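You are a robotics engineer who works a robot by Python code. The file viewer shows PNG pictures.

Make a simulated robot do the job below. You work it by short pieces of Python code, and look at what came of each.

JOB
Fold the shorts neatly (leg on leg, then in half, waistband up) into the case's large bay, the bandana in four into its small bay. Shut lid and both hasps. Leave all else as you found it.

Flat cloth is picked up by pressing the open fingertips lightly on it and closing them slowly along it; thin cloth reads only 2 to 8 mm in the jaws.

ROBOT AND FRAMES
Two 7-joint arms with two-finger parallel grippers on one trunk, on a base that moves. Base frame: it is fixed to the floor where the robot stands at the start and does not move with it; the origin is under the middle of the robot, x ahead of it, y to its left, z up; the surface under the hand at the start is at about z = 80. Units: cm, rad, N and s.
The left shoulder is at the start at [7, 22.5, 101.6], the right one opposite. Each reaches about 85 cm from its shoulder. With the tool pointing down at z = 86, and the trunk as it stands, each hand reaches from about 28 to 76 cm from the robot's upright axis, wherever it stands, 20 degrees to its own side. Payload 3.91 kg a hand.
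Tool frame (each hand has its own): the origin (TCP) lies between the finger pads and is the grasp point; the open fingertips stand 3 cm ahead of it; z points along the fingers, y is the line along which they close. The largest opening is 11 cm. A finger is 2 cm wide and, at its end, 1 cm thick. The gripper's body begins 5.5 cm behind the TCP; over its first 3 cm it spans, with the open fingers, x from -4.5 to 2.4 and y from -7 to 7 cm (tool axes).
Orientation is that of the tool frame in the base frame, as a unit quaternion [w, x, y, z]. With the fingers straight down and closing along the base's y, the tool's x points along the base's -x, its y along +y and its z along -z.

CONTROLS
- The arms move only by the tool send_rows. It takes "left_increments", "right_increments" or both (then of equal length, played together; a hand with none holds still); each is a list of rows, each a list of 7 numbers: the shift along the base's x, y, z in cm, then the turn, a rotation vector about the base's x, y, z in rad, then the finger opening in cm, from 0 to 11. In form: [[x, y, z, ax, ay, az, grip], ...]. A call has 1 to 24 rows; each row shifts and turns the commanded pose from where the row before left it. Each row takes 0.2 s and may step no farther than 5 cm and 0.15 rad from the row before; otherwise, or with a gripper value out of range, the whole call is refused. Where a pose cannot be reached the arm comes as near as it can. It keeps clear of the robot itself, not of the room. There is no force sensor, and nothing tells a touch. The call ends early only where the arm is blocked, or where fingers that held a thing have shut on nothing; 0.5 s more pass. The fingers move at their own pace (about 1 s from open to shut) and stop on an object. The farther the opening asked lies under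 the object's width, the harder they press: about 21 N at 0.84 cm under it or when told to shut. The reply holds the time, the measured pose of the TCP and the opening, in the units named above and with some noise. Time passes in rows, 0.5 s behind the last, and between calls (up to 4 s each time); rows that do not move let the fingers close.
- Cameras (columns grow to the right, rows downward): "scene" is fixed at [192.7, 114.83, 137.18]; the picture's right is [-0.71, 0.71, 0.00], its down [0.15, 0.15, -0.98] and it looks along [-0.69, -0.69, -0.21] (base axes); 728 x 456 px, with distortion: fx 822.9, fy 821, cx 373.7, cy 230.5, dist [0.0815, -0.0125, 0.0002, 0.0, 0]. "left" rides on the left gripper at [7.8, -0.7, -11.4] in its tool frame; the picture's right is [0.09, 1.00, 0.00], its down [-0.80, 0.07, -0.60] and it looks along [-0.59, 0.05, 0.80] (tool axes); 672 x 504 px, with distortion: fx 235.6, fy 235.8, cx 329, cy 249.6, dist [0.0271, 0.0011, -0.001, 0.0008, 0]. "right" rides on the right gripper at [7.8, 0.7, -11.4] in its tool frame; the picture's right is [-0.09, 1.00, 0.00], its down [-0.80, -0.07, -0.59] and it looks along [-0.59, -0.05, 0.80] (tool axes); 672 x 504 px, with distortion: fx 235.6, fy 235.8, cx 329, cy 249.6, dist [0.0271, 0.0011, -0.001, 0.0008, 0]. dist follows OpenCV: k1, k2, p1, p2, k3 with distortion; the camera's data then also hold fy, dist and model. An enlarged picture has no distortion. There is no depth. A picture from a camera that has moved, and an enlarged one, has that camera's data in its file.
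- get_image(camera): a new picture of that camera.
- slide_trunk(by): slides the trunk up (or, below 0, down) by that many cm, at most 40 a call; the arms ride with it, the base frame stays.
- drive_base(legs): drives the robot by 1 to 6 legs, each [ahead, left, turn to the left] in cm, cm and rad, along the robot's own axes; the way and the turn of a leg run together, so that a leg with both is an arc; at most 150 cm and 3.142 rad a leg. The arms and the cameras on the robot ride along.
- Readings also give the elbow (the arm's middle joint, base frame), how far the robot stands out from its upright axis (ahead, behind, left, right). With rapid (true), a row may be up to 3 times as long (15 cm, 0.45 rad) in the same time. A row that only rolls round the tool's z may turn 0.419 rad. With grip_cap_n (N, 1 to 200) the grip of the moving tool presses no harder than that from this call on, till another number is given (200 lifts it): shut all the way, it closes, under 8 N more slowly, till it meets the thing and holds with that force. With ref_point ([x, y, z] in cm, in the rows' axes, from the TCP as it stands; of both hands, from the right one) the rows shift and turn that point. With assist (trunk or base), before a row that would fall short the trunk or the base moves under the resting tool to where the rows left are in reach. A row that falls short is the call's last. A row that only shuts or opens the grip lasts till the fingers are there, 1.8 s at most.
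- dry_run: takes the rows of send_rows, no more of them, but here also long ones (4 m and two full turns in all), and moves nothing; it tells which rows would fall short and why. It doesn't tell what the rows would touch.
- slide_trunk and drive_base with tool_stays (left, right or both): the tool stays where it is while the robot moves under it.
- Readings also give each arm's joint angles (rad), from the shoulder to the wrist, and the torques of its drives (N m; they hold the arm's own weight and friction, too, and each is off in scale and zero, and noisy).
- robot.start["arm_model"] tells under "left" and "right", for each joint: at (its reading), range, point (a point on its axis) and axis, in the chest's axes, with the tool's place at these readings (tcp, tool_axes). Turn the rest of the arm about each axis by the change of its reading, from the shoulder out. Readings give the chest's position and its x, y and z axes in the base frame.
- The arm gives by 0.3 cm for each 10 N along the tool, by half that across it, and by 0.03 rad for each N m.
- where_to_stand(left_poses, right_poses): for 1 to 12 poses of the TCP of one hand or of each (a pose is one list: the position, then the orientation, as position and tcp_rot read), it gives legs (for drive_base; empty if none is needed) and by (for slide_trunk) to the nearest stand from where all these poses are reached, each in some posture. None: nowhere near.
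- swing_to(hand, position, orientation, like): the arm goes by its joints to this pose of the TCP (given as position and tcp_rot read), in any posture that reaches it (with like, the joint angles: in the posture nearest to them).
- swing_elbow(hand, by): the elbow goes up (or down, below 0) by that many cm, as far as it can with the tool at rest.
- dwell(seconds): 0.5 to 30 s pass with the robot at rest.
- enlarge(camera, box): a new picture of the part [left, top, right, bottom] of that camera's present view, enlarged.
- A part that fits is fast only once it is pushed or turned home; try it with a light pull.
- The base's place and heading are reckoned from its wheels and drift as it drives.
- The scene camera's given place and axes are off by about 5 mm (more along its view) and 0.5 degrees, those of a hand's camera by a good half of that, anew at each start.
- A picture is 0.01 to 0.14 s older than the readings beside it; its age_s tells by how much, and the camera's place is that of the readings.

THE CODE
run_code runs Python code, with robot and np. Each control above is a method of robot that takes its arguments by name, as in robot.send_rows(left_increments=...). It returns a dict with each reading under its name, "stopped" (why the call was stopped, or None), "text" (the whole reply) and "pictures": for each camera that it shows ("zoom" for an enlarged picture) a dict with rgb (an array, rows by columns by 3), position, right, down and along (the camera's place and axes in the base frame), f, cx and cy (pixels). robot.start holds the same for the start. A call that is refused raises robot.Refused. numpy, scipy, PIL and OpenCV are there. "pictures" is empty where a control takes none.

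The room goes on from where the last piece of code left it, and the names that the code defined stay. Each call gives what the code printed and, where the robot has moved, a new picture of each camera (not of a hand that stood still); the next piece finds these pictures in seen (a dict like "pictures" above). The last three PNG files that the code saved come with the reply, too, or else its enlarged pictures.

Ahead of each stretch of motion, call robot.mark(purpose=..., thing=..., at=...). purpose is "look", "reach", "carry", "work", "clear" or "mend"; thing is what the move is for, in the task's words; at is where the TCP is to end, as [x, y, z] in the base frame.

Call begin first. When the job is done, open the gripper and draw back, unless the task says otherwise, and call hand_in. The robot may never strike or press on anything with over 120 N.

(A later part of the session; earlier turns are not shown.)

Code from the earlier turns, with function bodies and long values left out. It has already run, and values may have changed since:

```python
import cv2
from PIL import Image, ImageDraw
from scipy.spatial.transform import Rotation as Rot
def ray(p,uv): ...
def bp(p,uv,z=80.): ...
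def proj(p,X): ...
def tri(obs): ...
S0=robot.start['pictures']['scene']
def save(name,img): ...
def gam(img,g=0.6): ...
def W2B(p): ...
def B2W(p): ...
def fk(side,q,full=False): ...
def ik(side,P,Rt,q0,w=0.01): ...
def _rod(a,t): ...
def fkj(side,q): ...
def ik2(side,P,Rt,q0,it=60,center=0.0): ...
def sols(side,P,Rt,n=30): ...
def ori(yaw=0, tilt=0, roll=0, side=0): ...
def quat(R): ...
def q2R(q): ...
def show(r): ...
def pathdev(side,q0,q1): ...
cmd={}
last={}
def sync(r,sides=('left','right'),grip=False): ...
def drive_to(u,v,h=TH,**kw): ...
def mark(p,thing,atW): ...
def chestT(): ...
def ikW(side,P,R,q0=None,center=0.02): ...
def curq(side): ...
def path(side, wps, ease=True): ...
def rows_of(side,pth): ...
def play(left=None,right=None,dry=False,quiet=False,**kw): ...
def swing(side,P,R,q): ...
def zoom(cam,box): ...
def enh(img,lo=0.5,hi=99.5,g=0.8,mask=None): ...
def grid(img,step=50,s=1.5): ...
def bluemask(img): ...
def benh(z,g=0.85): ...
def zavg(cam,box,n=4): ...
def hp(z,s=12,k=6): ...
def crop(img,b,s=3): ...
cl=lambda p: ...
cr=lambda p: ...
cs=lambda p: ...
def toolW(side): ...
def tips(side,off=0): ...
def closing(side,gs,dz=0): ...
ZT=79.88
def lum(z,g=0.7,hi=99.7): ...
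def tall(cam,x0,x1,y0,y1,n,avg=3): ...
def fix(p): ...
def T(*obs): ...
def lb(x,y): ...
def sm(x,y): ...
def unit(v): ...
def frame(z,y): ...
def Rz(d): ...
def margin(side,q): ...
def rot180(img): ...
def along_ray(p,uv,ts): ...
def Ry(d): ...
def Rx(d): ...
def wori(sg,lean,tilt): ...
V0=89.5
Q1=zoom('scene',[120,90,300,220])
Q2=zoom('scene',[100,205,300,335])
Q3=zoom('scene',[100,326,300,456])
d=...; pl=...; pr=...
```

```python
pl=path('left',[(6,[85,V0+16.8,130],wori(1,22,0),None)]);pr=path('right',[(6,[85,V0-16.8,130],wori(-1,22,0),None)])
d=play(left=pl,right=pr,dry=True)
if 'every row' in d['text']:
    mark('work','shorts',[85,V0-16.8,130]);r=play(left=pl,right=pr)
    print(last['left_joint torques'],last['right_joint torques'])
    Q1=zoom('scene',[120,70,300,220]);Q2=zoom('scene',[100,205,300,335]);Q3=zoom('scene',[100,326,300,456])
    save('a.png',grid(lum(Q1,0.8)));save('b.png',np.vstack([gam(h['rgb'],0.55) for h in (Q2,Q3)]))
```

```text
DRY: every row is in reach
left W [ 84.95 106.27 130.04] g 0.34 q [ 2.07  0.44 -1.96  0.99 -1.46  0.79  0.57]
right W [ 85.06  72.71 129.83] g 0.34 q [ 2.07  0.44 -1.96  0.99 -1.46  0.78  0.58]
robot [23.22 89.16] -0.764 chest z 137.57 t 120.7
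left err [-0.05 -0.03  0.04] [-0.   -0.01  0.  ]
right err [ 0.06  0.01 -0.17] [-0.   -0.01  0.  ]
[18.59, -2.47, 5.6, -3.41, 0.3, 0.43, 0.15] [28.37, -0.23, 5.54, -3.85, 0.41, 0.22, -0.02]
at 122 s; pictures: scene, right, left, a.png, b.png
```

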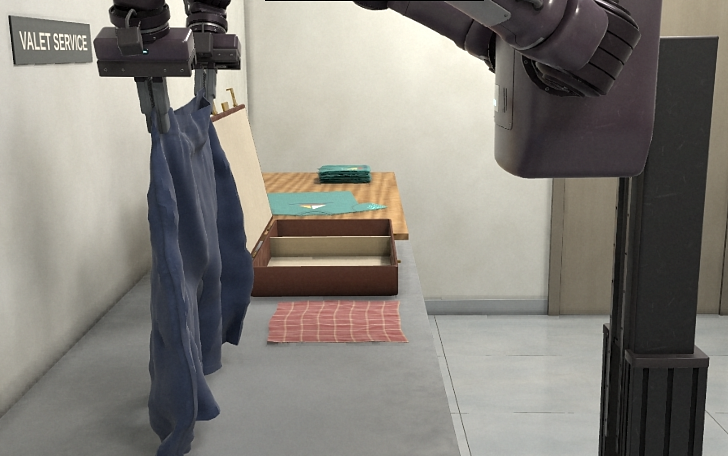

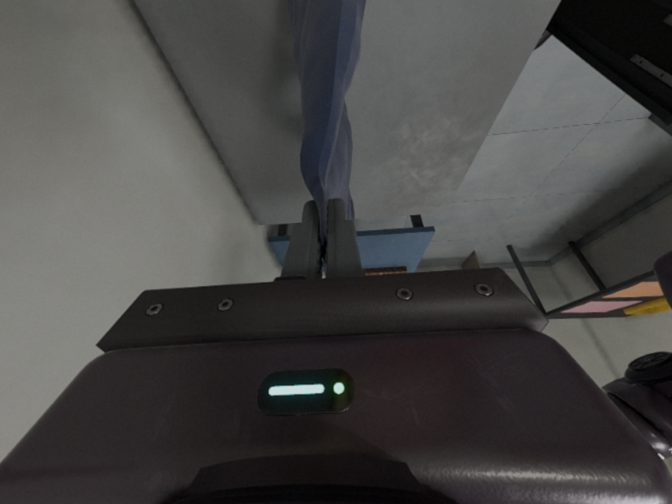

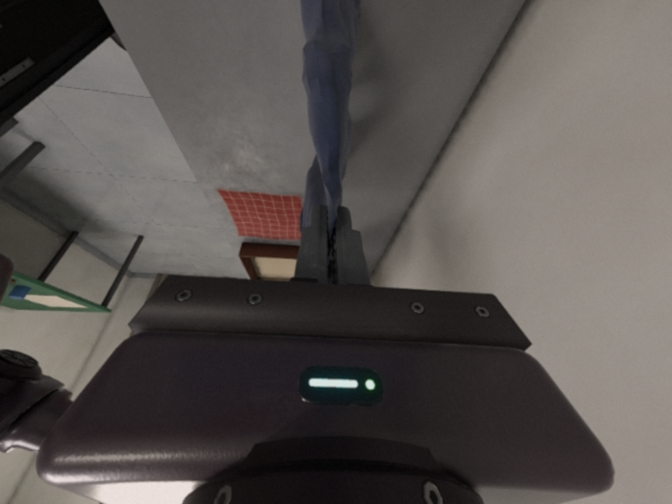

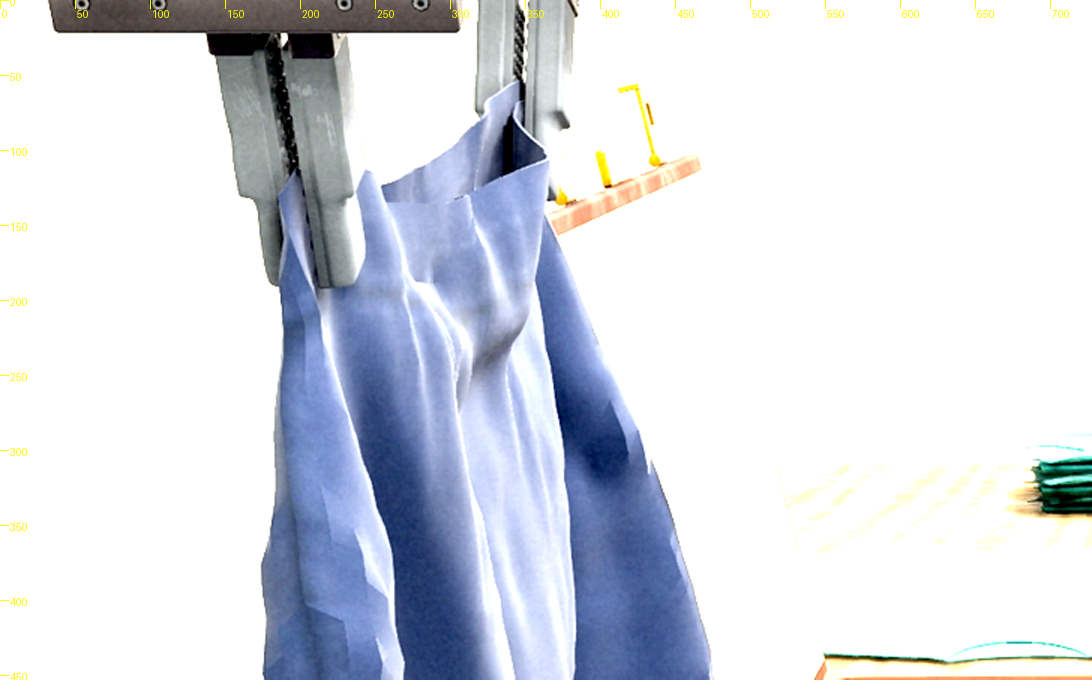

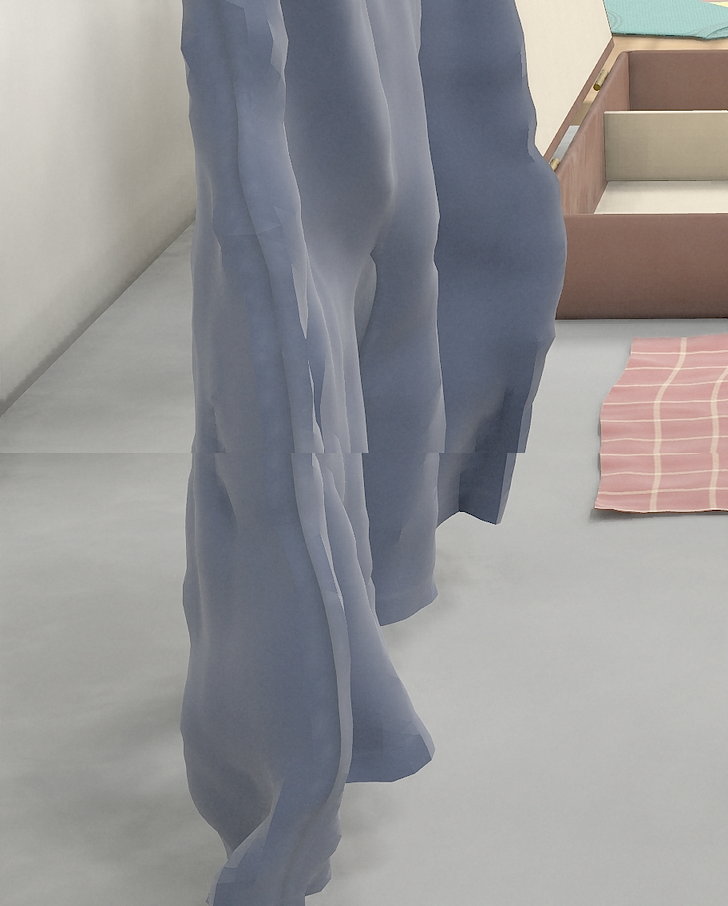

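```python
mark('carry','shorts',[97,74.5,130])
r=drive_to(35.2,90.8)
V0=(cmd['left'][0][1]+cmd['right'][0][1])/2;U0=cmd['left'][0][0];print(V0,U0)
def lay(sg):
    s='left' if sg>0 else 'right';v=V0+sg*17.15
    return path(s,[(4,[U0-1.5,v,125],wori(sg,22,0),None),(6,[U0-11.5,v,115],wori(sg,22,8),None),(6,[U0-22.5,v,104],wori(sg,22,18),None),(7,[U0-33,v,93],wori(sg,22,28),None)])
pl,pr=lay(1),lay(-1)
d=play(left=pl,right=pr,dry=True)
```

```text
left W [ 97.13 107.8  129.94] g 0.34 q [ 2.07  0.43 -1.97  0.98 -1.46  0.8   0.57]
right W [ 97.14  74.28 129.74] g 0.34 q [ 2.07  0.44 -1.96  0.99 -1.46  0.78  0.58]
robot [35.3  90.91] -0.764 chest z 137.57 t 124.2
91.03660955831842 97.13049128798023
DRY: every row is in reach
at 125 s; pictures: scene, right, left
```

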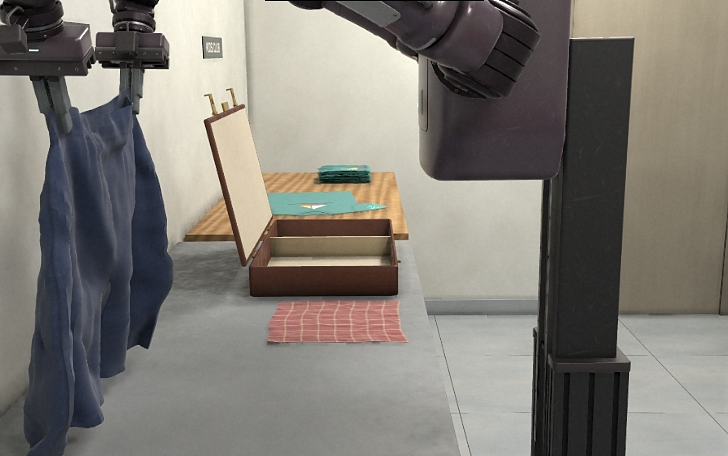

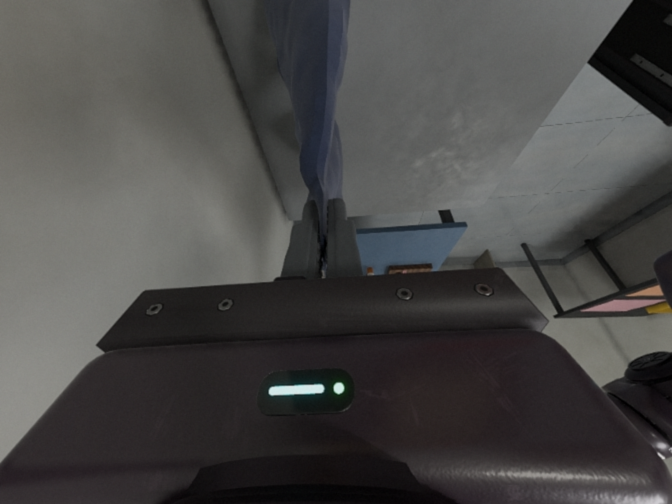

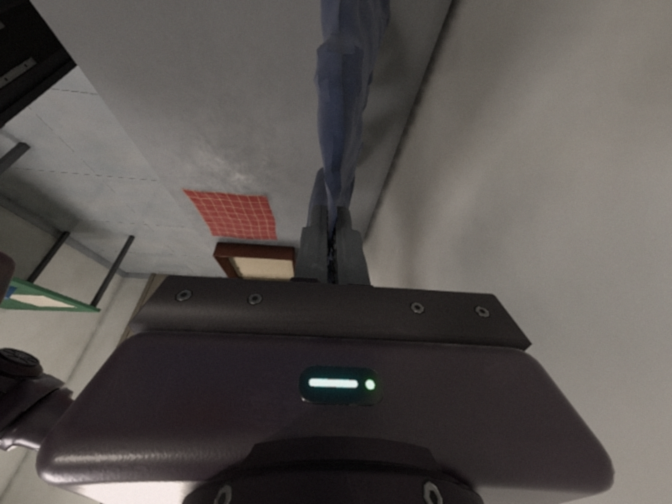

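```python
def lay(sg):
    s='left' if sg>0 else 'right';v=V0+sg*17.15
    return path(s,[(4,[U0-3.5,v,125.5],wori(sg,22,0),None),(6,[U0-13.5,v,118],wori(sg,22,8),None),(7,[U0-24.5,v,106],wori(sg,22,18),None),(7,[U0-33.5,v,94],wori(sg,22,28),None)])
pl,pr=lay(1),lay(-1)
d=play(left=pl,right=pr,dry=True)
if 'every row' in d['text']:
    mark('work','shorts',pr[-1][0]);r=play(left=pl,right=pr)
    Q1=zoom('scene',[100,280,390,456]);save('a.png',grid(lum(Q1,0.8)))
```

```text
DRY: every row is in reach
left W [ 63.32 108.17  94.15] g 0.34 q [ 0.92  1.37 -2.12  2.32  0.17 -0.54 -0.04]
right W [63.51 73.87 94.14] g 0.34 q [ 0.98  1.36 -2.19  2.32  0.18 -0.55 -0.02]
robot [35.29 90.91] -0.764 chest z 137.6 t 135.1
left err [-0.31 -0.01  0.15] [ 0.  0. -0.]
right err [-0.12 -0.02  0.14] [-0.  0. -0.]
at 136 s; pictures: scene, right, left, a.png
```

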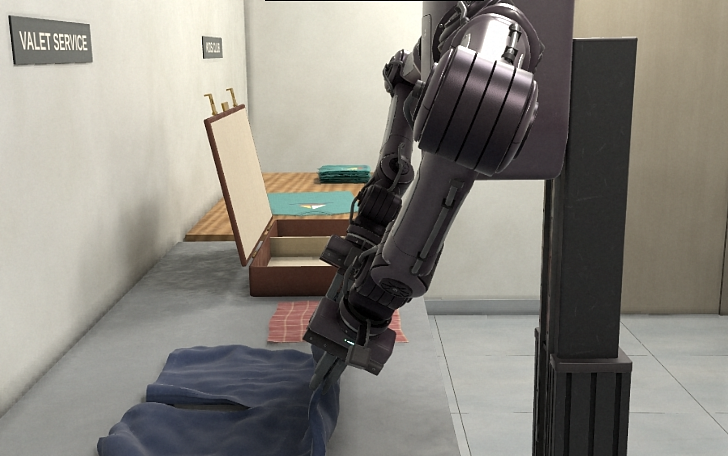

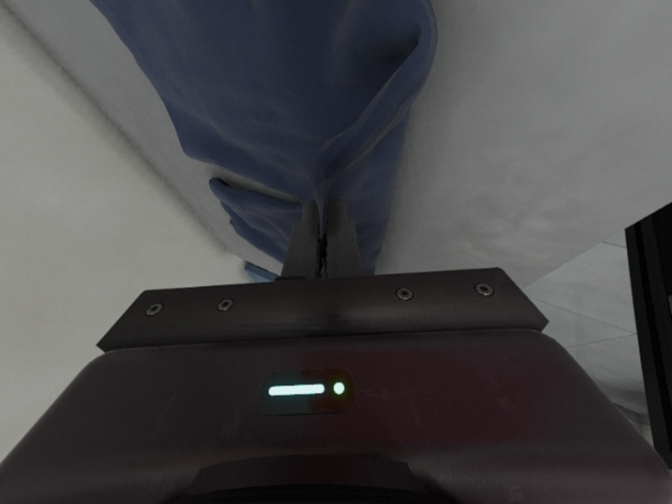

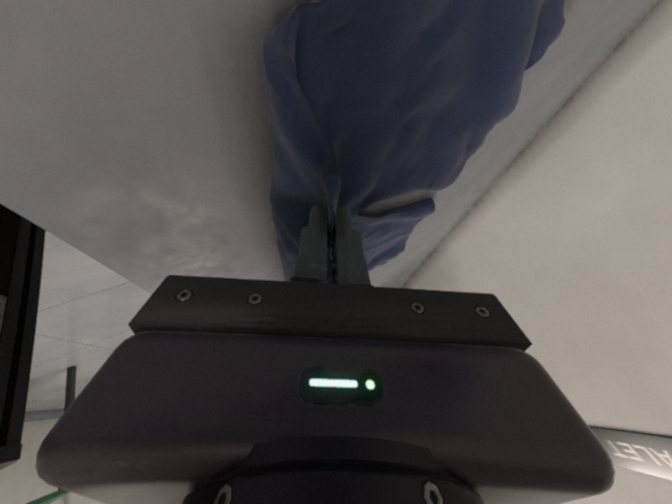

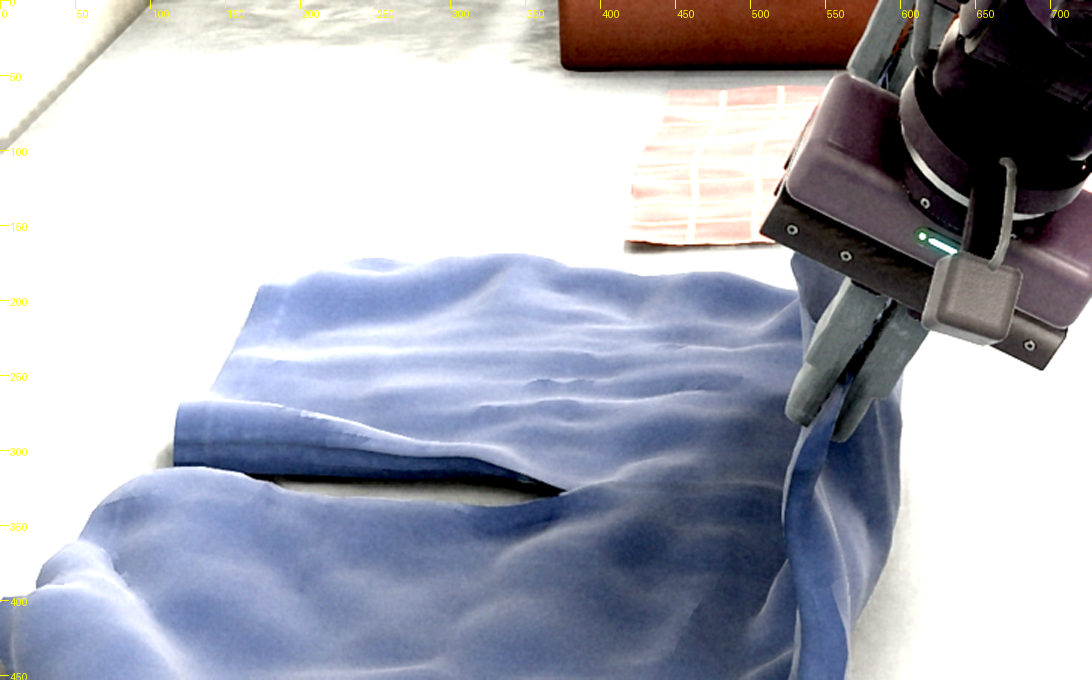

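```python
mark('work','shorts',[52.5,74,94])
r=drive_to(24.3,90.9)
def lay2(sg):
    s='left' if sg>0 else 'right';P=cmd[s][0]
    return path(s,[(4,[P[0]-3.6,P[1],88.5],wori(sg,22,35),None),(4,[P[0]-5.4,P[1],84.0],wori(sg,22,42),None)])
pl,pr=lay2(1),lay2(-1);print(pl[-1][0],pr[-1][0])
def hand_pts(P,R,g=0):
    L=[[x,y,3] for x in(-1,1) for y in(-g/2-1,g/2+1)]+[[x,y,z] for x in(-4.5,2.4) for y in(-7,7) for z in(-5.5,-8.5)]+[[7.8+x,y,-11.4+z] for x in(-2,2) for y in(-2,2) for z in(-2,2)]
    return np.array(P)+np.array(L)@R.T
H=hand_pts(pl[-1][0],pl[-1][1],3);print(H[:4,2].min(),H[4:12,2].min(),H[12:,2].min())
d=play(left=pl,right=pr,dry=True)
```

```text
left W [ 52.23 108.16  94.15] g 0.34 q [ 0.92  1.37 -2.12  2.32  0.17 -0.54 -0.03]
right W [52.4  73.87 94.17] g 0.34 q [ 0.98  1.36 -2.18  2.32  0.17 -0.55 -0.02]
robot [24.86 90.74] -0.758 chest z 137.6 t 137.5
[ 46.83 108.16  84.  ] [47.   73.87 84.  ]
79.98169088125363 82.437632432751 86.41044637031457
DRY: every row is in reach
at 138 s; pictures: scene, right, left
```

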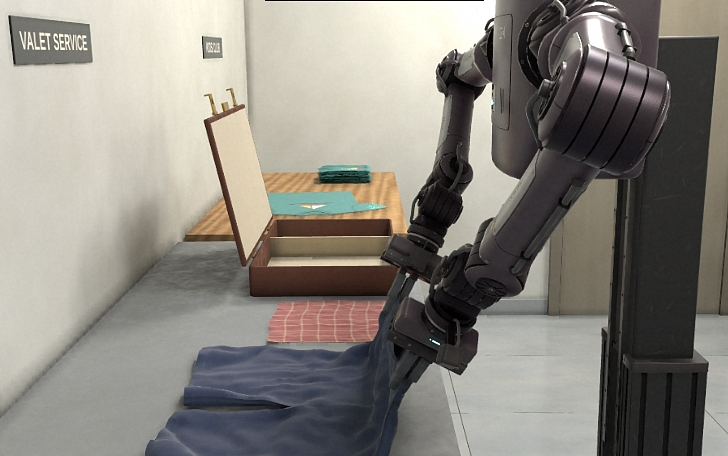

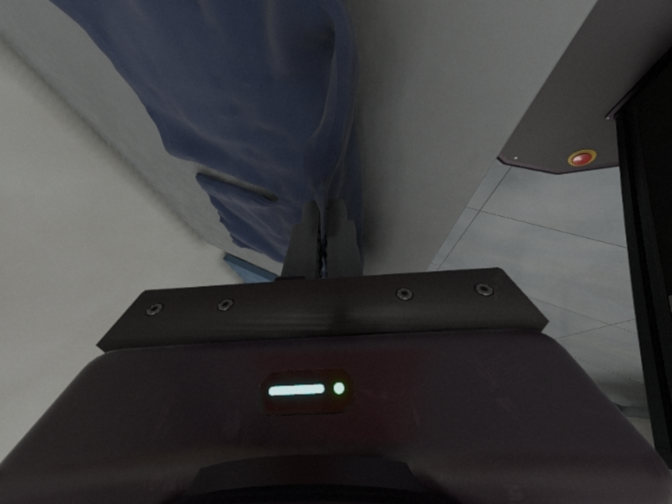

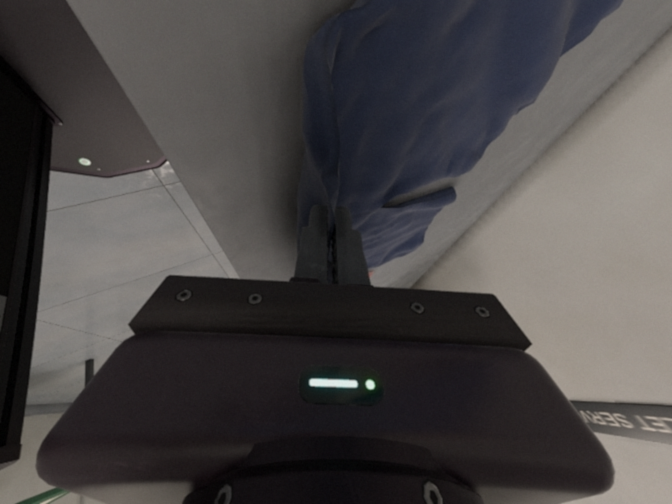

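```python
SR,SL,SS=seen['right'],seen['left'],seen['scene']
print('edge R',B2W(bp(SR,[[590,12],[498,157],[430,262]],ZT)));print('edge L',B2W(bp(SL,[[75,10],[166,162],[232,270]],ZT)))
print('edge scene',B2W(bp(fix(SS),[[430,320],[467,455]],ZT)))
print('hems scene',B2W(bp(fix(SS),[[199,349],[184,405],[172,414],[146,447]],80.5)))
print('hems R',B2W(bp(SR,[[168,152],[197,177],[235,243]],81)),'L',B2W(bp(SL,[[452,187],[420,240],[565,55],[530,100]],81)))
Q1=zoom('scene',[135,320,435,456]);save('a.png',grid(lum(Q1,0.8)))
Q2=zoom('left',[280,0,640,280]);save('b.png',grid(lum(Q2,0.8)))
Q3=zoom('right',[40,0,400,280]);save('c.png',grid(lum(Q3,0.8)))
```

```text
edge R [[44.1  68.15 79.88]
 [44.06 76.6  79.88]
 [44.37 95.05 79.88]]
edge L [[ 44.5  114.32  79.88]
 [ 44.32 105.35  79.88]
 [ 44.32  85.05  79.88]]
edge scene [[ 43.39  43.09  79.88]
 [ 43.33 105.06  79.88]]
hems scene [[ 90.47  61.8   80.5 ]
 [ 87.96  88.02  80.5 ]
 [ 89.17  91.41  80.5 ]
 [ 90.46 102.59  80.5 ]]
hems R [[ 91.9   87.29  81.  ]
 [ 88.45  91.75  81.  ]
 [ 93.14 117.47  81.  ]] L [[ 87.35  88.57  81.  ]
 [ 89.83  68.61  81.  ]
 [ 91.42 108.64  81.  ]
 [ 91.39 103.58  81.  ]]
at 138 s; pictures: a.png, b.png, c.png
```

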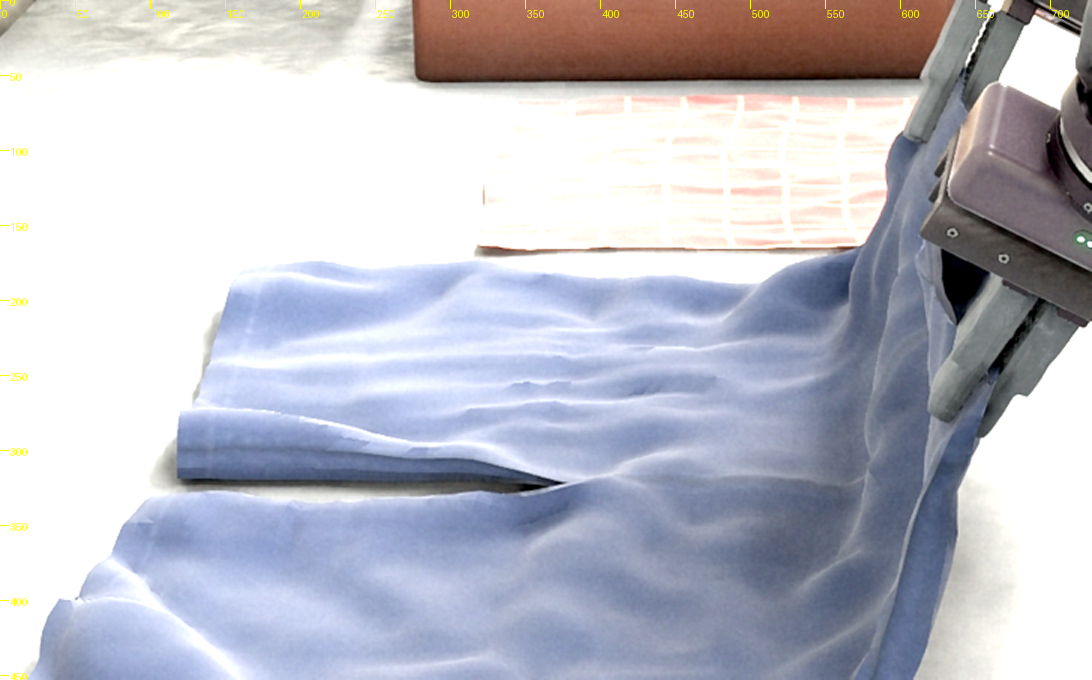

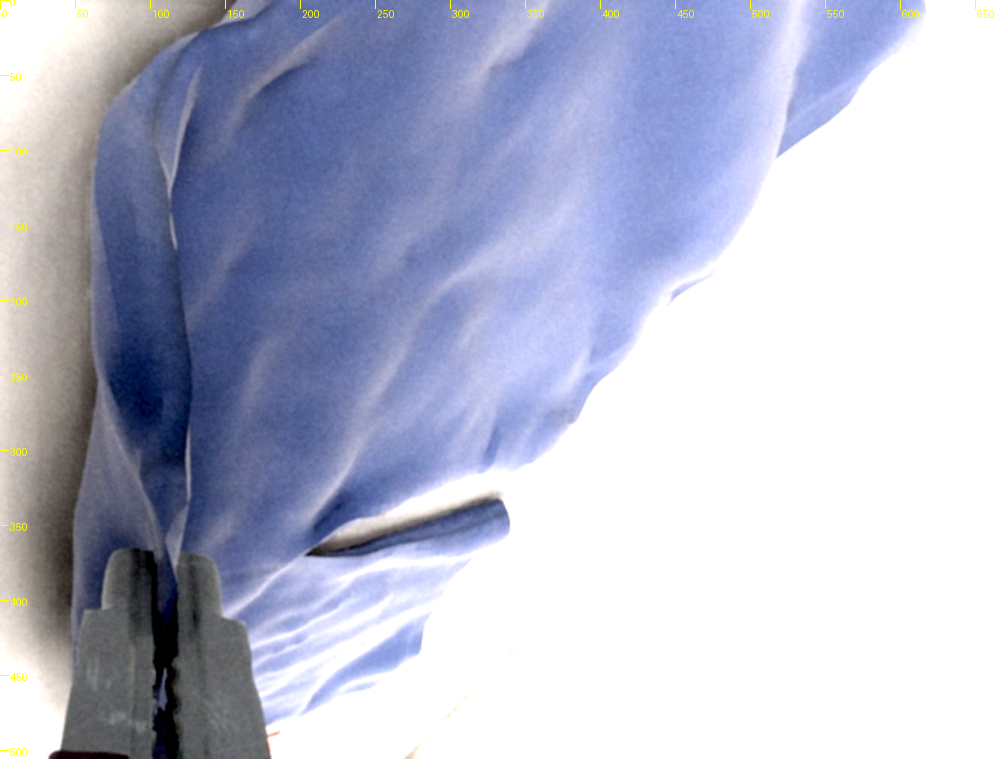

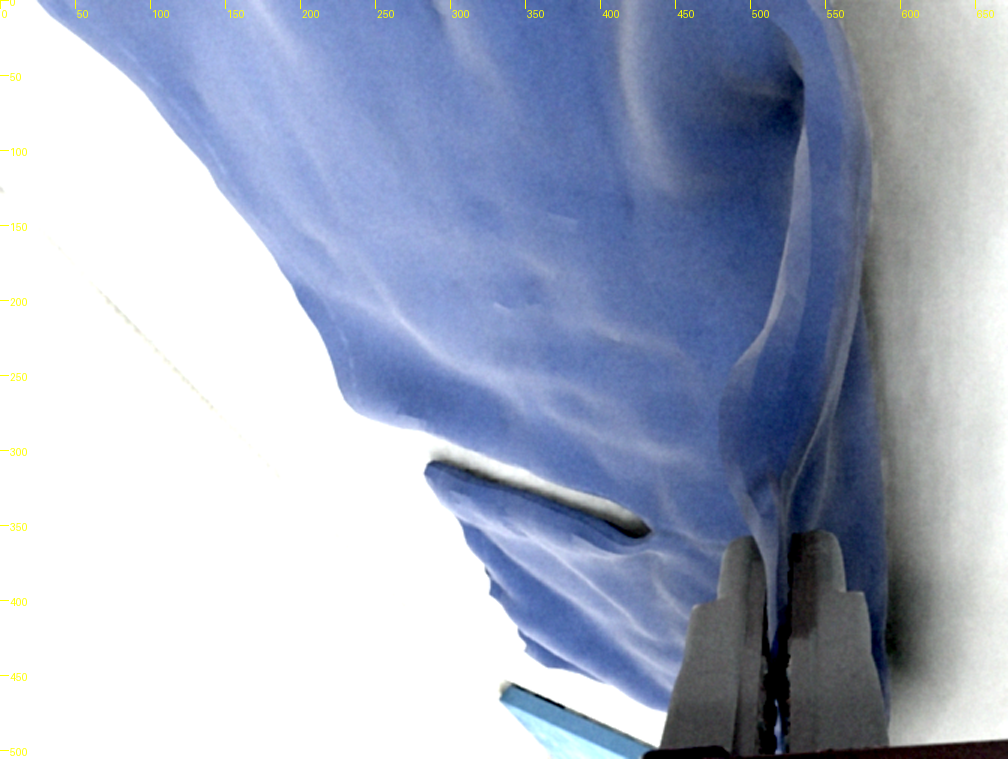

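```python
def lay2(sg):
    s='left' if sg>0 else 'right';P=cmd[s][0]
    return path(s,[(5,[46.5,P[1],88.0],wori(sg,22,42),None),(5,[41.3,P[1],83.2],wori(sg,22,55),None)])
pl,pr=lay2(1),lay2(-1)
for p in pl[::3]+[pl[-1]]:
    H=hand_pts(p[0],p[1],0.4);H=H[H[:,0]>43.5];print(p[0],H[:,2].min() if len(H) else None)
print(hand_pts(pl[-1][0],pl[-1][1],3))
d=play(left=pl,right=pr,dry=True)
if 'every row' in d['text']:
    mark('work','shorts',pr[-1][0]);r=play(left=pl,right=pr)
    Q1=zoom('scene',[150,300,500,456]);save('a.png',grid(lum(Q1,0.8)))
```

```text
[ 51.56 108.16  93.41] 90.0700561744044
[ 47.73 108.16  89.26] 86.05219380308651
[ 44.06 108.16  85.7 ] 82.69383340486816
[ 41.3  108.16  83.2 ] 82.37268450482776
[ 41.3  108.16  83.2 ] 82.37268450482776
[[ 41.84 106.1   79.77]
 [ 44.71 106.1   83.87]
 [ 42.45 107.96  79.34]
 [ 45.32 107.96  83.44]
 [ 31.73 106.04  81.36]
 [ 29.45 107.17  82.95]
 [ 39.76 106.04  92.83]
 [ 37.48 107.17  94.42]
 [ 33.84 112.44  79.88]
 [ 31.57 113.56  81.47]
 [ 41.87 112.44  91.34]
 [ 39.6  113.56  92.94]
 [ 31.76 118.55  87.44]
 [ 34.79 117.05  85.31]
 [ 34.05 118.55  90.72]
 [ 37.09 117.05  88.59]
 [ 32.98 122.26  86.58]
 [ 36.02 120.76  84.46]
 [ 35.28 122.26  89.86]
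 [ 38.32 120.76  87.73]]
DRY: every row is in reach
left W [ 41.36 108.15  83.27] g 0.34 q [ 0.07  0.89 -2.01  1.67  1.25 -0.11 -0.6 ]
right W [41.31 73.88 83.19] g 0.34 q [ 0.06  0.88 -2.    1.66  1.26 -0.11 -0.61]
robot [24.89 90.75] -0.758 chest z 137.6 t 140.6
left err [ 0.06 -0.01  0.07] [-0.  0.  0.]
right err [ 0.01  0.01 -0.01] [ 0. -0. -0.]
at 141 s; pictures: scene, right, left, a.png
```

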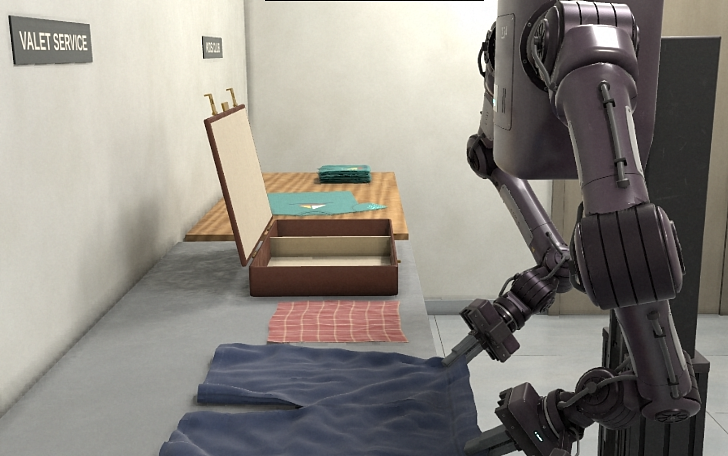

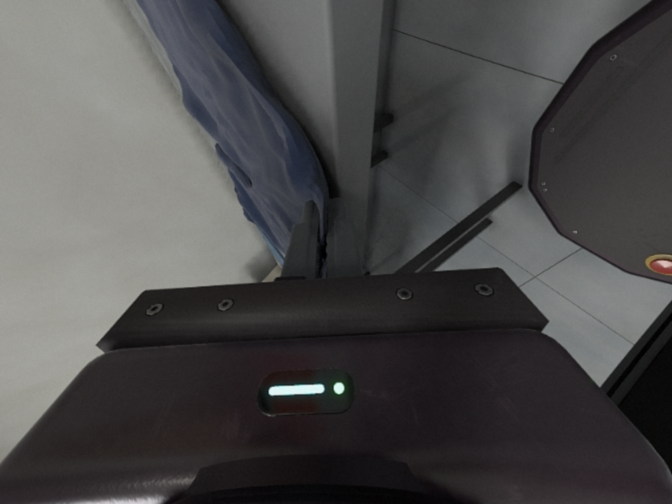

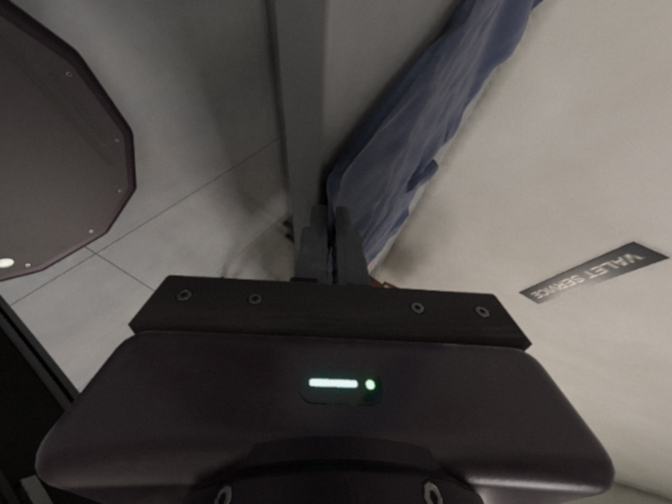

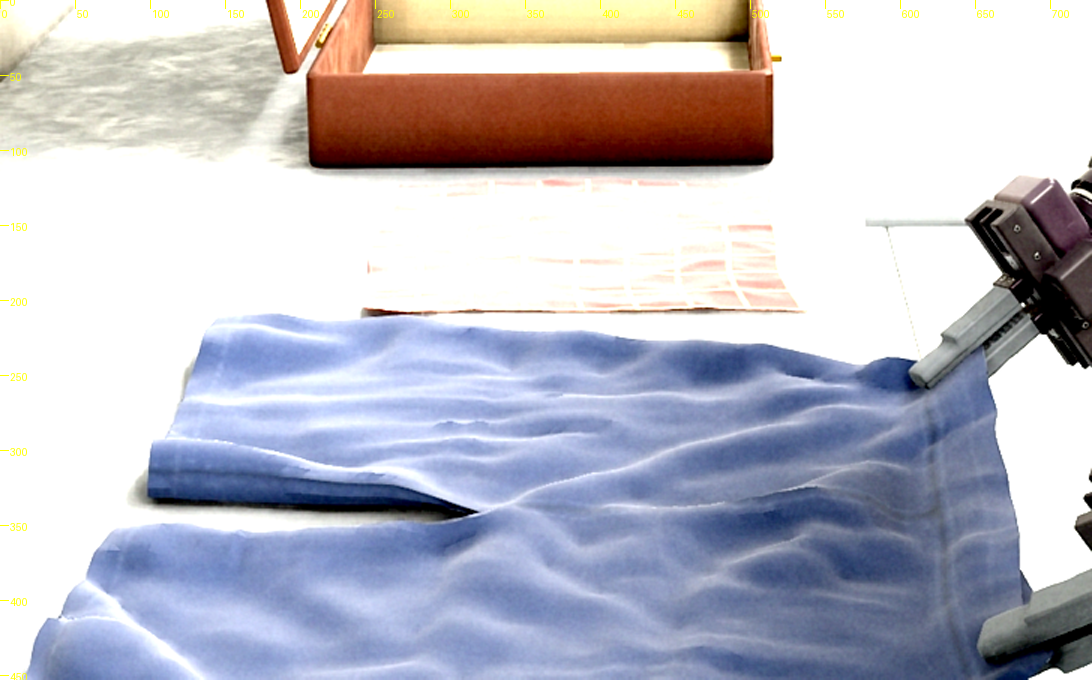

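```python
g=robot.get_image(camera='scene');SS=g['pictures']['scene']
SOFF=np.array([0.1,0,0.5])
Q1=zoom('scene',[150,300,500,456])
print('outline',B2W(bp(fix(Q1),[[137,218],[100,332],[70,355],[20,450],[320,342],[400,222],[560,240]],80.6)))
def ik_at(side,P,R,stance,q0,center=0.02):
    u,v,h,cz=stance;A=Rz(h);return ik2(side,A.T@(np.array(P)-[u,v,cz]),A.T@R,q0,center=center)
def arm_pts(side,q,stance):
    u,v,h,cz=stance;P,R,pts,_=fkj(side,q);return pts@Rz(h).T+[u,v,cz],pts
def fori(tilt,side=0,yaw=90): return ori(yaw,tilt,-90,side)   # far hand: closes along v, camera toward the wall
def nori(a,tilt=50,lean=22):   # near hand: a=0 as gripped, a=180 flipped over
    l=lean*np.cos(np.radians(a));z=Ry(-tilt)@np.array([0,-np.sin(np.radians(l)),-np.cos(np.radians(l))])
    y0=Ry(-tilt)@np.array([1.,0,0]);R=frame(z,y0);return R@Rz(a)
print(nori(0,55),wori(1,22,55),nori(90)[:,0],nori(180,55),wori(-1,22,55))
for st in ((31,52,80,137.6),(31,52,80,130),(30,55,70,130),(32,50,88,130)):
    print(st)
    q=np.array([0.5,0.5,-0.8,1.3,-0.5,-0.3,0]);
    for P,a,t in (([41.3,108,83.2],0,55),([41.3,103,92],45,55),([41.3,91,97],90,55),([41.3,80,92],135,55),([41.3,74,85],170,50)):
        q,e=ik_at('left',P,nori(a,t),st,q);print('  L',P,q,round(e,2),'wrist',arm_pts('left',q,st)[1][5],'elb',arm_pts('left',q,st)[1][3])
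    q=np.array([0.5,0,-0.1,0.8,0.2,-1.2,-1.4])
    for P,t in (([85,115,83],10),([85,108,98],15),([85,91,106],25),([85,74,98],30),([85,65,85],35)):
        q,e=ik_at('right',P,fori(t),st,q);print('  R',P,q,round(e,2))
```

```text
outline [[ 87.94  61.33  80.6 ]
 [ 86.54  87.37  80.6 ]
 [ 88.06  91.64  80.6 ]
 [ 88.36 106.91  80.6 ]
 [ 68.84  89.61  80.6 ]
 [ 63.01  62.87  80.6 ]
 [ 48.3   67.82  80.6 ]]
[[ 0.31  0.57  0.76]
 [ 0.93  0.   -0.37]
 [-0.21  0.82 -0.53]] [[ 0.31  0.57  0.76]
 [ 0.93  0.   -0.37]
 [-0.21  0.82 -0.53]] [0.64 0.   0.77] [[ 0.31 -0.57  0.76]
 [-0.93 -0.    0.37]
 [-0.21 -0.82 -0.53]] [[ 0.31 -0.57  0.76]
 [-0.93  0.    0.37]
 [-0.21 -0.82 -0.53]]
(31, 52, 80, 137.6)
  L [41.3, 108, 83.2] [ 0.89 -0.14 -2.16  0.17 -0.    1.4  -0.41] 30.92 wrist [ 54.74   8.09 -43.03] elb [ 28.99  16.65 -19.29]
  L [41.3, 103, 92] [ 1.17  0.35 -1.97  0.99 -0.29  0.76 -1.37] 0.0 wrist [ 54.43  14.37 -35.11] elb [ 32.94  31.17 -11.9 ]
  L [41.3, 91, 97] [ 1.04  0.74 -1.81  1.81 -0.21  0.01 -2.22] 0.0 wrist [ 37.5   11.96 -29.71] elb [ 26.74  41.4  -12.15]
  L [41.3, 80, 92] [ 1.19  0.37 -2.57  1.91  0.69 -0.55 -3.  ] 0.46 wrist [ 22.11   8.4  -34.98] elb [ 32.42  32.35 -12.12]
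  L [41.3, 74, 85] [ 1.19 -0.05 -2.57  1.81  0.2  -1.04 -3.  ] 7.44 wrist [ 16.17  -0.26 -36.5 ] elb [ 33.89  19.84 -12.55]
  R [85, 115, 83] [ 1.11  0.28  0.21  0.03 -0.47 -1.04 -1.92] 28.44
  R [85, 108, 98] [ 1.14  0.63 -0.96  0.48 -1.15 -0.32 -0.57] 0.0
  R [85, 91, 106] [ 0.42  1.53 -0.64  1.74 -0.92 -0.07 -0.02] 0.0
  R [85, 74, 98] [ 0.08  1.95 -1.23  1.98  0.12  0.02 -0.03] 0.0
  R [85, 65, 85] [-0.04  1.56 -1.51  1.6   0.58  0.06 -0.17] 0.0
(31, 52, 80, 130)
  L [41.3, 108, 83.2] [ 1.02 -0.06 -2.19  0.12 -0.    1.32 -0.32] 0.18 wrist [ 61.26  15.05 -36.59] elb [ 31.52  19.14 -16.62]
  L [41.3, 103, 92] [ 1.38  0.46 -2.06  1.26 -0.2   0.7  -1.19] 0.0 wrist [ 54.43  14.37 -27.51] elb [33.69 34.38 -6.06]
  L [41.3, 91, 97] [ 1.22  0.82 -1.8   1.99 -0.3  -0.03 -2.06] 0.0 wrist [ 37.5   11.96 -22.11] elb [27.17 43.14 -7.88]
  L [41.3, 80, 92] [ 1.37  0.43 -2.57  2.16  0.65 -0.65 -3.  ] 0.01 wrist [ 21.75   8.6  -27.5 ] elb [33.58 34.13 -6.95]
  L [41.3, 74, 85] [ 1.38 -0.05 -2.57  2.05  0.25 -1.14 -3.  ] 5.24 wrist [ 15.28   1.4  -30.12] elb [35.77 19.97 -7.27]
  R [85, 115, 83] [ 0.31  0.15  0.42  1.44 -0.1  -1.63 -1.99] 11.01
  R [85, 108, 98] [ 0.74  0.2   0.46  1.05 -0.31 -1.6  -1.93] 0.0
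  R [85, 91, 106] [ 0.54 -0.08  0.88  1.88 -0.23 -1.96 -2.38] 0.0
  R [85, 74, 98] [ 0.78 -0.25  1.71  2.11 -0.61 -1.99 -2.84] 0.0
  R [85, 65, 85] [ 0.85  0.08  2.36  1.78 -1.1  -1.91 -3.  ] 0.0
(30, 55, 70, 130)
  L [41.3, 108, 83.2] [ 1.05  0.44 -1.69  0.8  -0.67  0.85 -0.92] 0.0 wrist [ 55.42  23.51 -36.7 ] elb [ 30.9   33.42 -14.16]
  L [41.3, 103, 92] [ 1.07  0.81 -1.58  1.51 -0.56  0.47 -1.45] 0.0 wrist [ 48.63  21.64 -27.51] elb [ 26.26  42.81 -10.56]
  L [41.3, 91, 97] [ 0.91  1.05 -1.56  2.18 -0.3  -0.18 -2.15] 0.0 wrist [ 32.37  16.32 -22.11] elb [ 19.85  47.63 -10.13]
  L [41.3, 80, 92] [ 1.33  0.48 -2.57  2.24  0.71 -0.81 -3.  ] 2.74 wrist [ 19.69   9.12 -26.31] elb [32.75 35.34 -7.9 ]
  L [41.3, 74, 85] [ 1.15 -0.35 -2.57  1.95 -1.47 -1.59 -1.14] 0.96 wrist [  9.76   5.88 -33.17] elb [ 31.45  11.15 -12.7 ]
  R [85, 115, 83] [ 0.04 -0.02  0.43  2.02  0.09 -1.89 -2.21] 8.15
  R [85, 108, 98] [ 0.81  0.1   0.31  0.96 -0.22 -1.56 -2.  ] 0.0
  R [85, 91, 106] [ 0.53 -0.13  0.69  1.83 -0.17 -1.94 -2.4 ] 0.0
  R [85, 74, 98] [ 0.67 -0.35  1.48  2.08 -0.52 -1.96 -2.84] 0.0
  R [85, 65, 85] [ 0.81 -0.09  2.16  1.77 -1.01 -1.87 -3.  ] 0.0
(32, 50, 88, 130)
  L [41.3, 108, 83.2] [ 0.84 -0.31 -2.27  0.03 -0.03  1.77 -0.31] 42.01 wrist [ 52.63   1.42 -42.51] elb [ 26.74  11.86 -19.69]
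  L [41.3, 103, 92] [ 1.06  0.02 -1.05  0.48 -1.34  0.34 -2.23] 0.0 wrist [ 57.86   7.72 -27.51] elb [ 33.48  21.34 -13.62]
  L [41.3, 91, 97] [ 0.79  0.61 -1.2   1.8  -0.77 -0.05 -2.33] 0.0 wrist [ 40.76   7.7  -22.11] elb [ 25.55  38.14 -17.49]
  L [41.3, 80, 92] [ 1.29  0.51 -2.34  2.1   0.34 -0.5  -3.  ] 0.0 wrist [ 24.7    6.56 -27.5 ] elb [32.19 35.97 -8.67]
  L [41.3, 74, 85] [ 1.44 -0.09 -2.57  2.02  0.23 -0.99 -3.  ] 5.04 wrist [ 17.49   0.63 -30.12] elb [36.06 18.85 -5.38]
  R [85, 115, 83] [ 1.27  0.43  0.54  0.03  0.43 -0.87 -2.61] 29.67
  R [85, 108, 98] [ 0.68  0.25  0.51  1.14  0.16 -1.63 -2.33] 0.0
  R [85, 91, 106] [ 0.49  0.    0.95  1.93 -0.08 -1.97 -2.48] 0.0
  R [85, 74, 98] [ 0.82 -0.14  1.86  2.13 -0.64 -2.01 -2.87] 0.0
  R [85, 65, 85] [ 0.86  0.24  2.52  1.78 -1.18 -1.96 -3.  ] 0.0
at 141 s; pictures: 261_zoom.png
```

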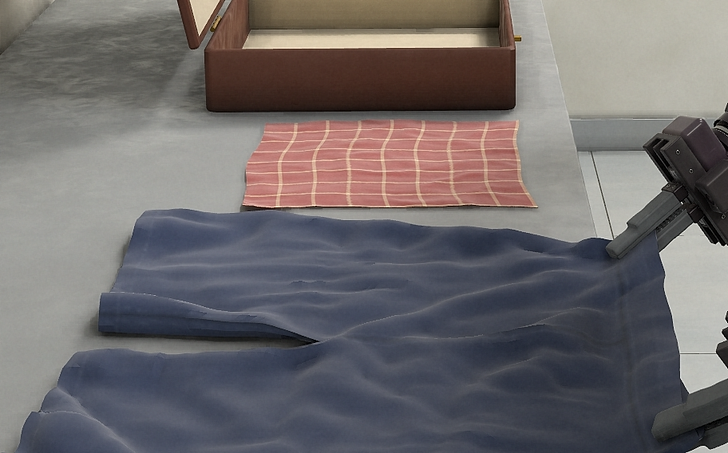

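```python
P,R,_=cmd['right']
pr=path('right',[(1,P,R,3.2)])+path('right',[(4,P-4.5*R[:,2]+[0,-0.5,0],R,3.2),(7,[46,70,99],wori(-1,15,35),6),(9,[66,73,113],wori(-1,12,0),6)])
d=play(right=pr,dry=True)
if 'every row' in d['text']:
    mark('clear','shorts',pr[4][0]);r=play(right=pr[:1],quiet=True)
    mark('reach','shorts',pr[-1][0]);r=play(right=pr[1:])
```

```text
DRY: right hand would fall short: row 12, 13, 14, 15, 16, 17, 18, 19, 20, 21 (row 12: joint 4 at its end (1 is at the shoulder); short by 0.4 cm and 0.017 rad; another posture of the arm reaches the last pose; with assist the robot looks for a place from which the rows are in reach)
at 141 s; pictures: scene
```

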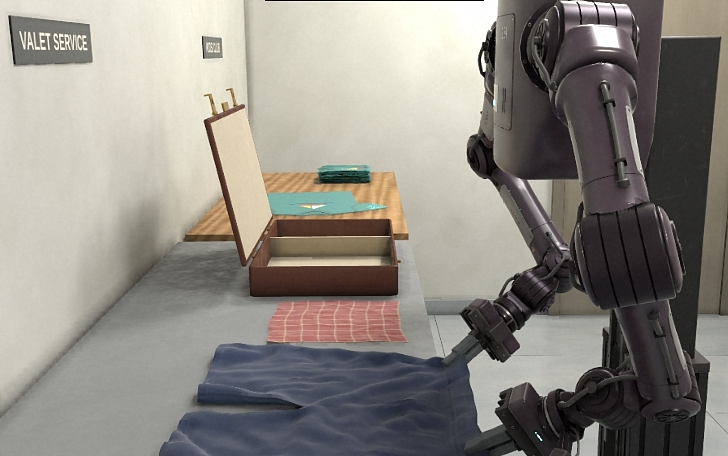

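```python
P,R,_=cmd['right']
pr=path('right',[(1,P,R,3.2)])+path('right',[(3,P-4.2*R[:,2]+[0,-0.5,0],R,3.2),(6,[48,70,92],wori(-1,15,30),6),(10,[69,73,112],wori(-1,12,0),6)])
d=play(right=pr,dry=True)
if 'every row' in d['text']:
    mark('clear','shorts',pr[3][0]);r=play(right=pr[:1],quiet=True)
    mark('reach','shorts',pr[-1][0]);r=play(right=pr[1:])
```

```text
DRY: every row is in reach
left W [ 41.41 108.17  83.27] g 0.34 q [ 0.07  0.89 -2.01  1.67  1.25 -0.11 -0.6 ]
right W [ 69.04  73.07 111.84] g 6.05 q [ 1.49  0.94 -1.46  1.93 -1.46  0.09  0.99]
robot [24.89 90.75] -0.758 chest z 137.56 t 147.2
right err [ 0.04  0.07 -0.16] [ 0.  0. -0.]
at 147 s; pictures: scene, right
```

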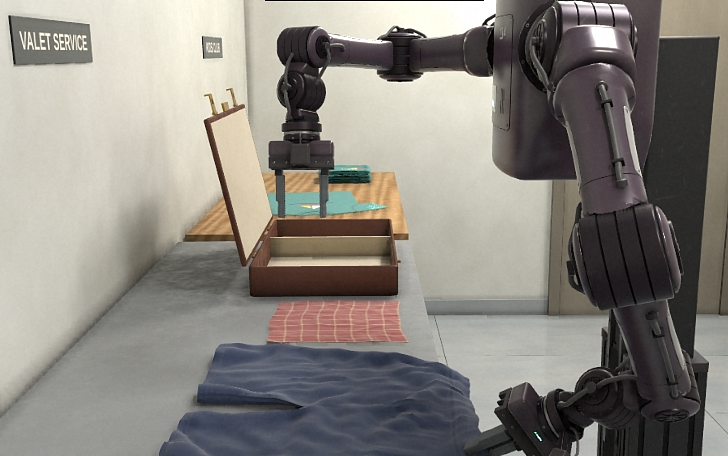

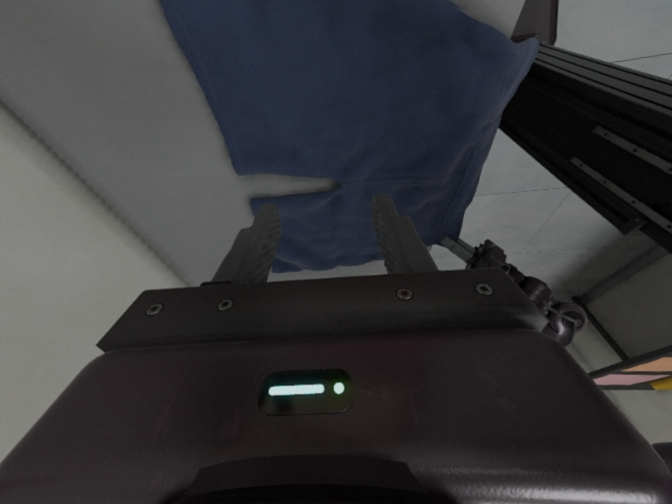

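```python
def ortho(p,u0,u1,v0,v1,z=80.6,s=12,img=None,lines=5):
    # top view as the robot would see it facing the counter: up = +u, left = +v
    us=np.arange(u1,u0,-1/s);vs=np.arange(v1,v0,-1/s);U,V=np.meshgrid(us,vs,indexing='ij')
    p=fix(p);X=W2B(np.stack([U.ravel(),V.ravel(),np.full(U.size,z)],1))-np.array(p['position'])
    x,y,w=X@np.array(p['right']),X@np.array(p['down']),X@np.array(p['along']);x=x/w;y=y/w
    d=p.get('dist',None)
    if d is not None:
        r2=x*x+y*y;k=1+d[0]*r2+d[1]*r2*r2;x,y=x*k+2*d[2]*x*y+d[3]*(r2+2*x*x),y*k+d[2]*(r2+2*y*y)+2*d[3]*x*y
    mx=(x*p['f']+p['cx']).reshape(U.shape).astype(np.float32);my=(y*p.get('fy',p['f'])+p['cy']).reshape(U.shape).astype(np.float32)
    mx[(w<=0).reshape(U.shape)]=-1
    o=cv2.remap(np.ascontiguousarray(p['rgb'] if img is None else img),mx,my,cv2.INTER_CUBIC)
    if not lines: return o
    im=Image.fromarray(o);dr=ImageDraw.Draw(im,'RGBA')
    for u in range(int(np.ceil(u0/lines))*lines,int(u1)+1,lines): dr.line([(0,(u1-u)*s),(o.shape[1],(u1-u)*s)],fill=(255,255,0,60));dr.text((2,(u1-u)*s),str(u),fill=(255,255,0,255))
    for v in range(int(np.ceil(v0/lines))*lines,int(v1)+1,lines): dr.line([((v1-v)*s,0),((v1-v)*s,o.shape[0])],fill=(255,255,0,60));dr.text(((v1-v)*s+2,2),str(v),fill=(255,255,0,255))
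    return np.array(im)
TR=zavg('right',[150,0,550,290],4)
save('a.png',ortho(TR,35,95,55,125,s=14,img=enh(TR['rgb'],0.5,75,0.8)))
TS=zavg('scene',[140,290,500,456],3)
save('b.png',ortho(TS,35,95,50,120,s=14,img=gam(TS['rgb'],0.6)))
TR2=zavg('right',[230,170,480,285],4);save('c.png',grid(lum(TR2,0.8)))
```

```text
at 147 s; pictures: a.png, b.png, c.png
```

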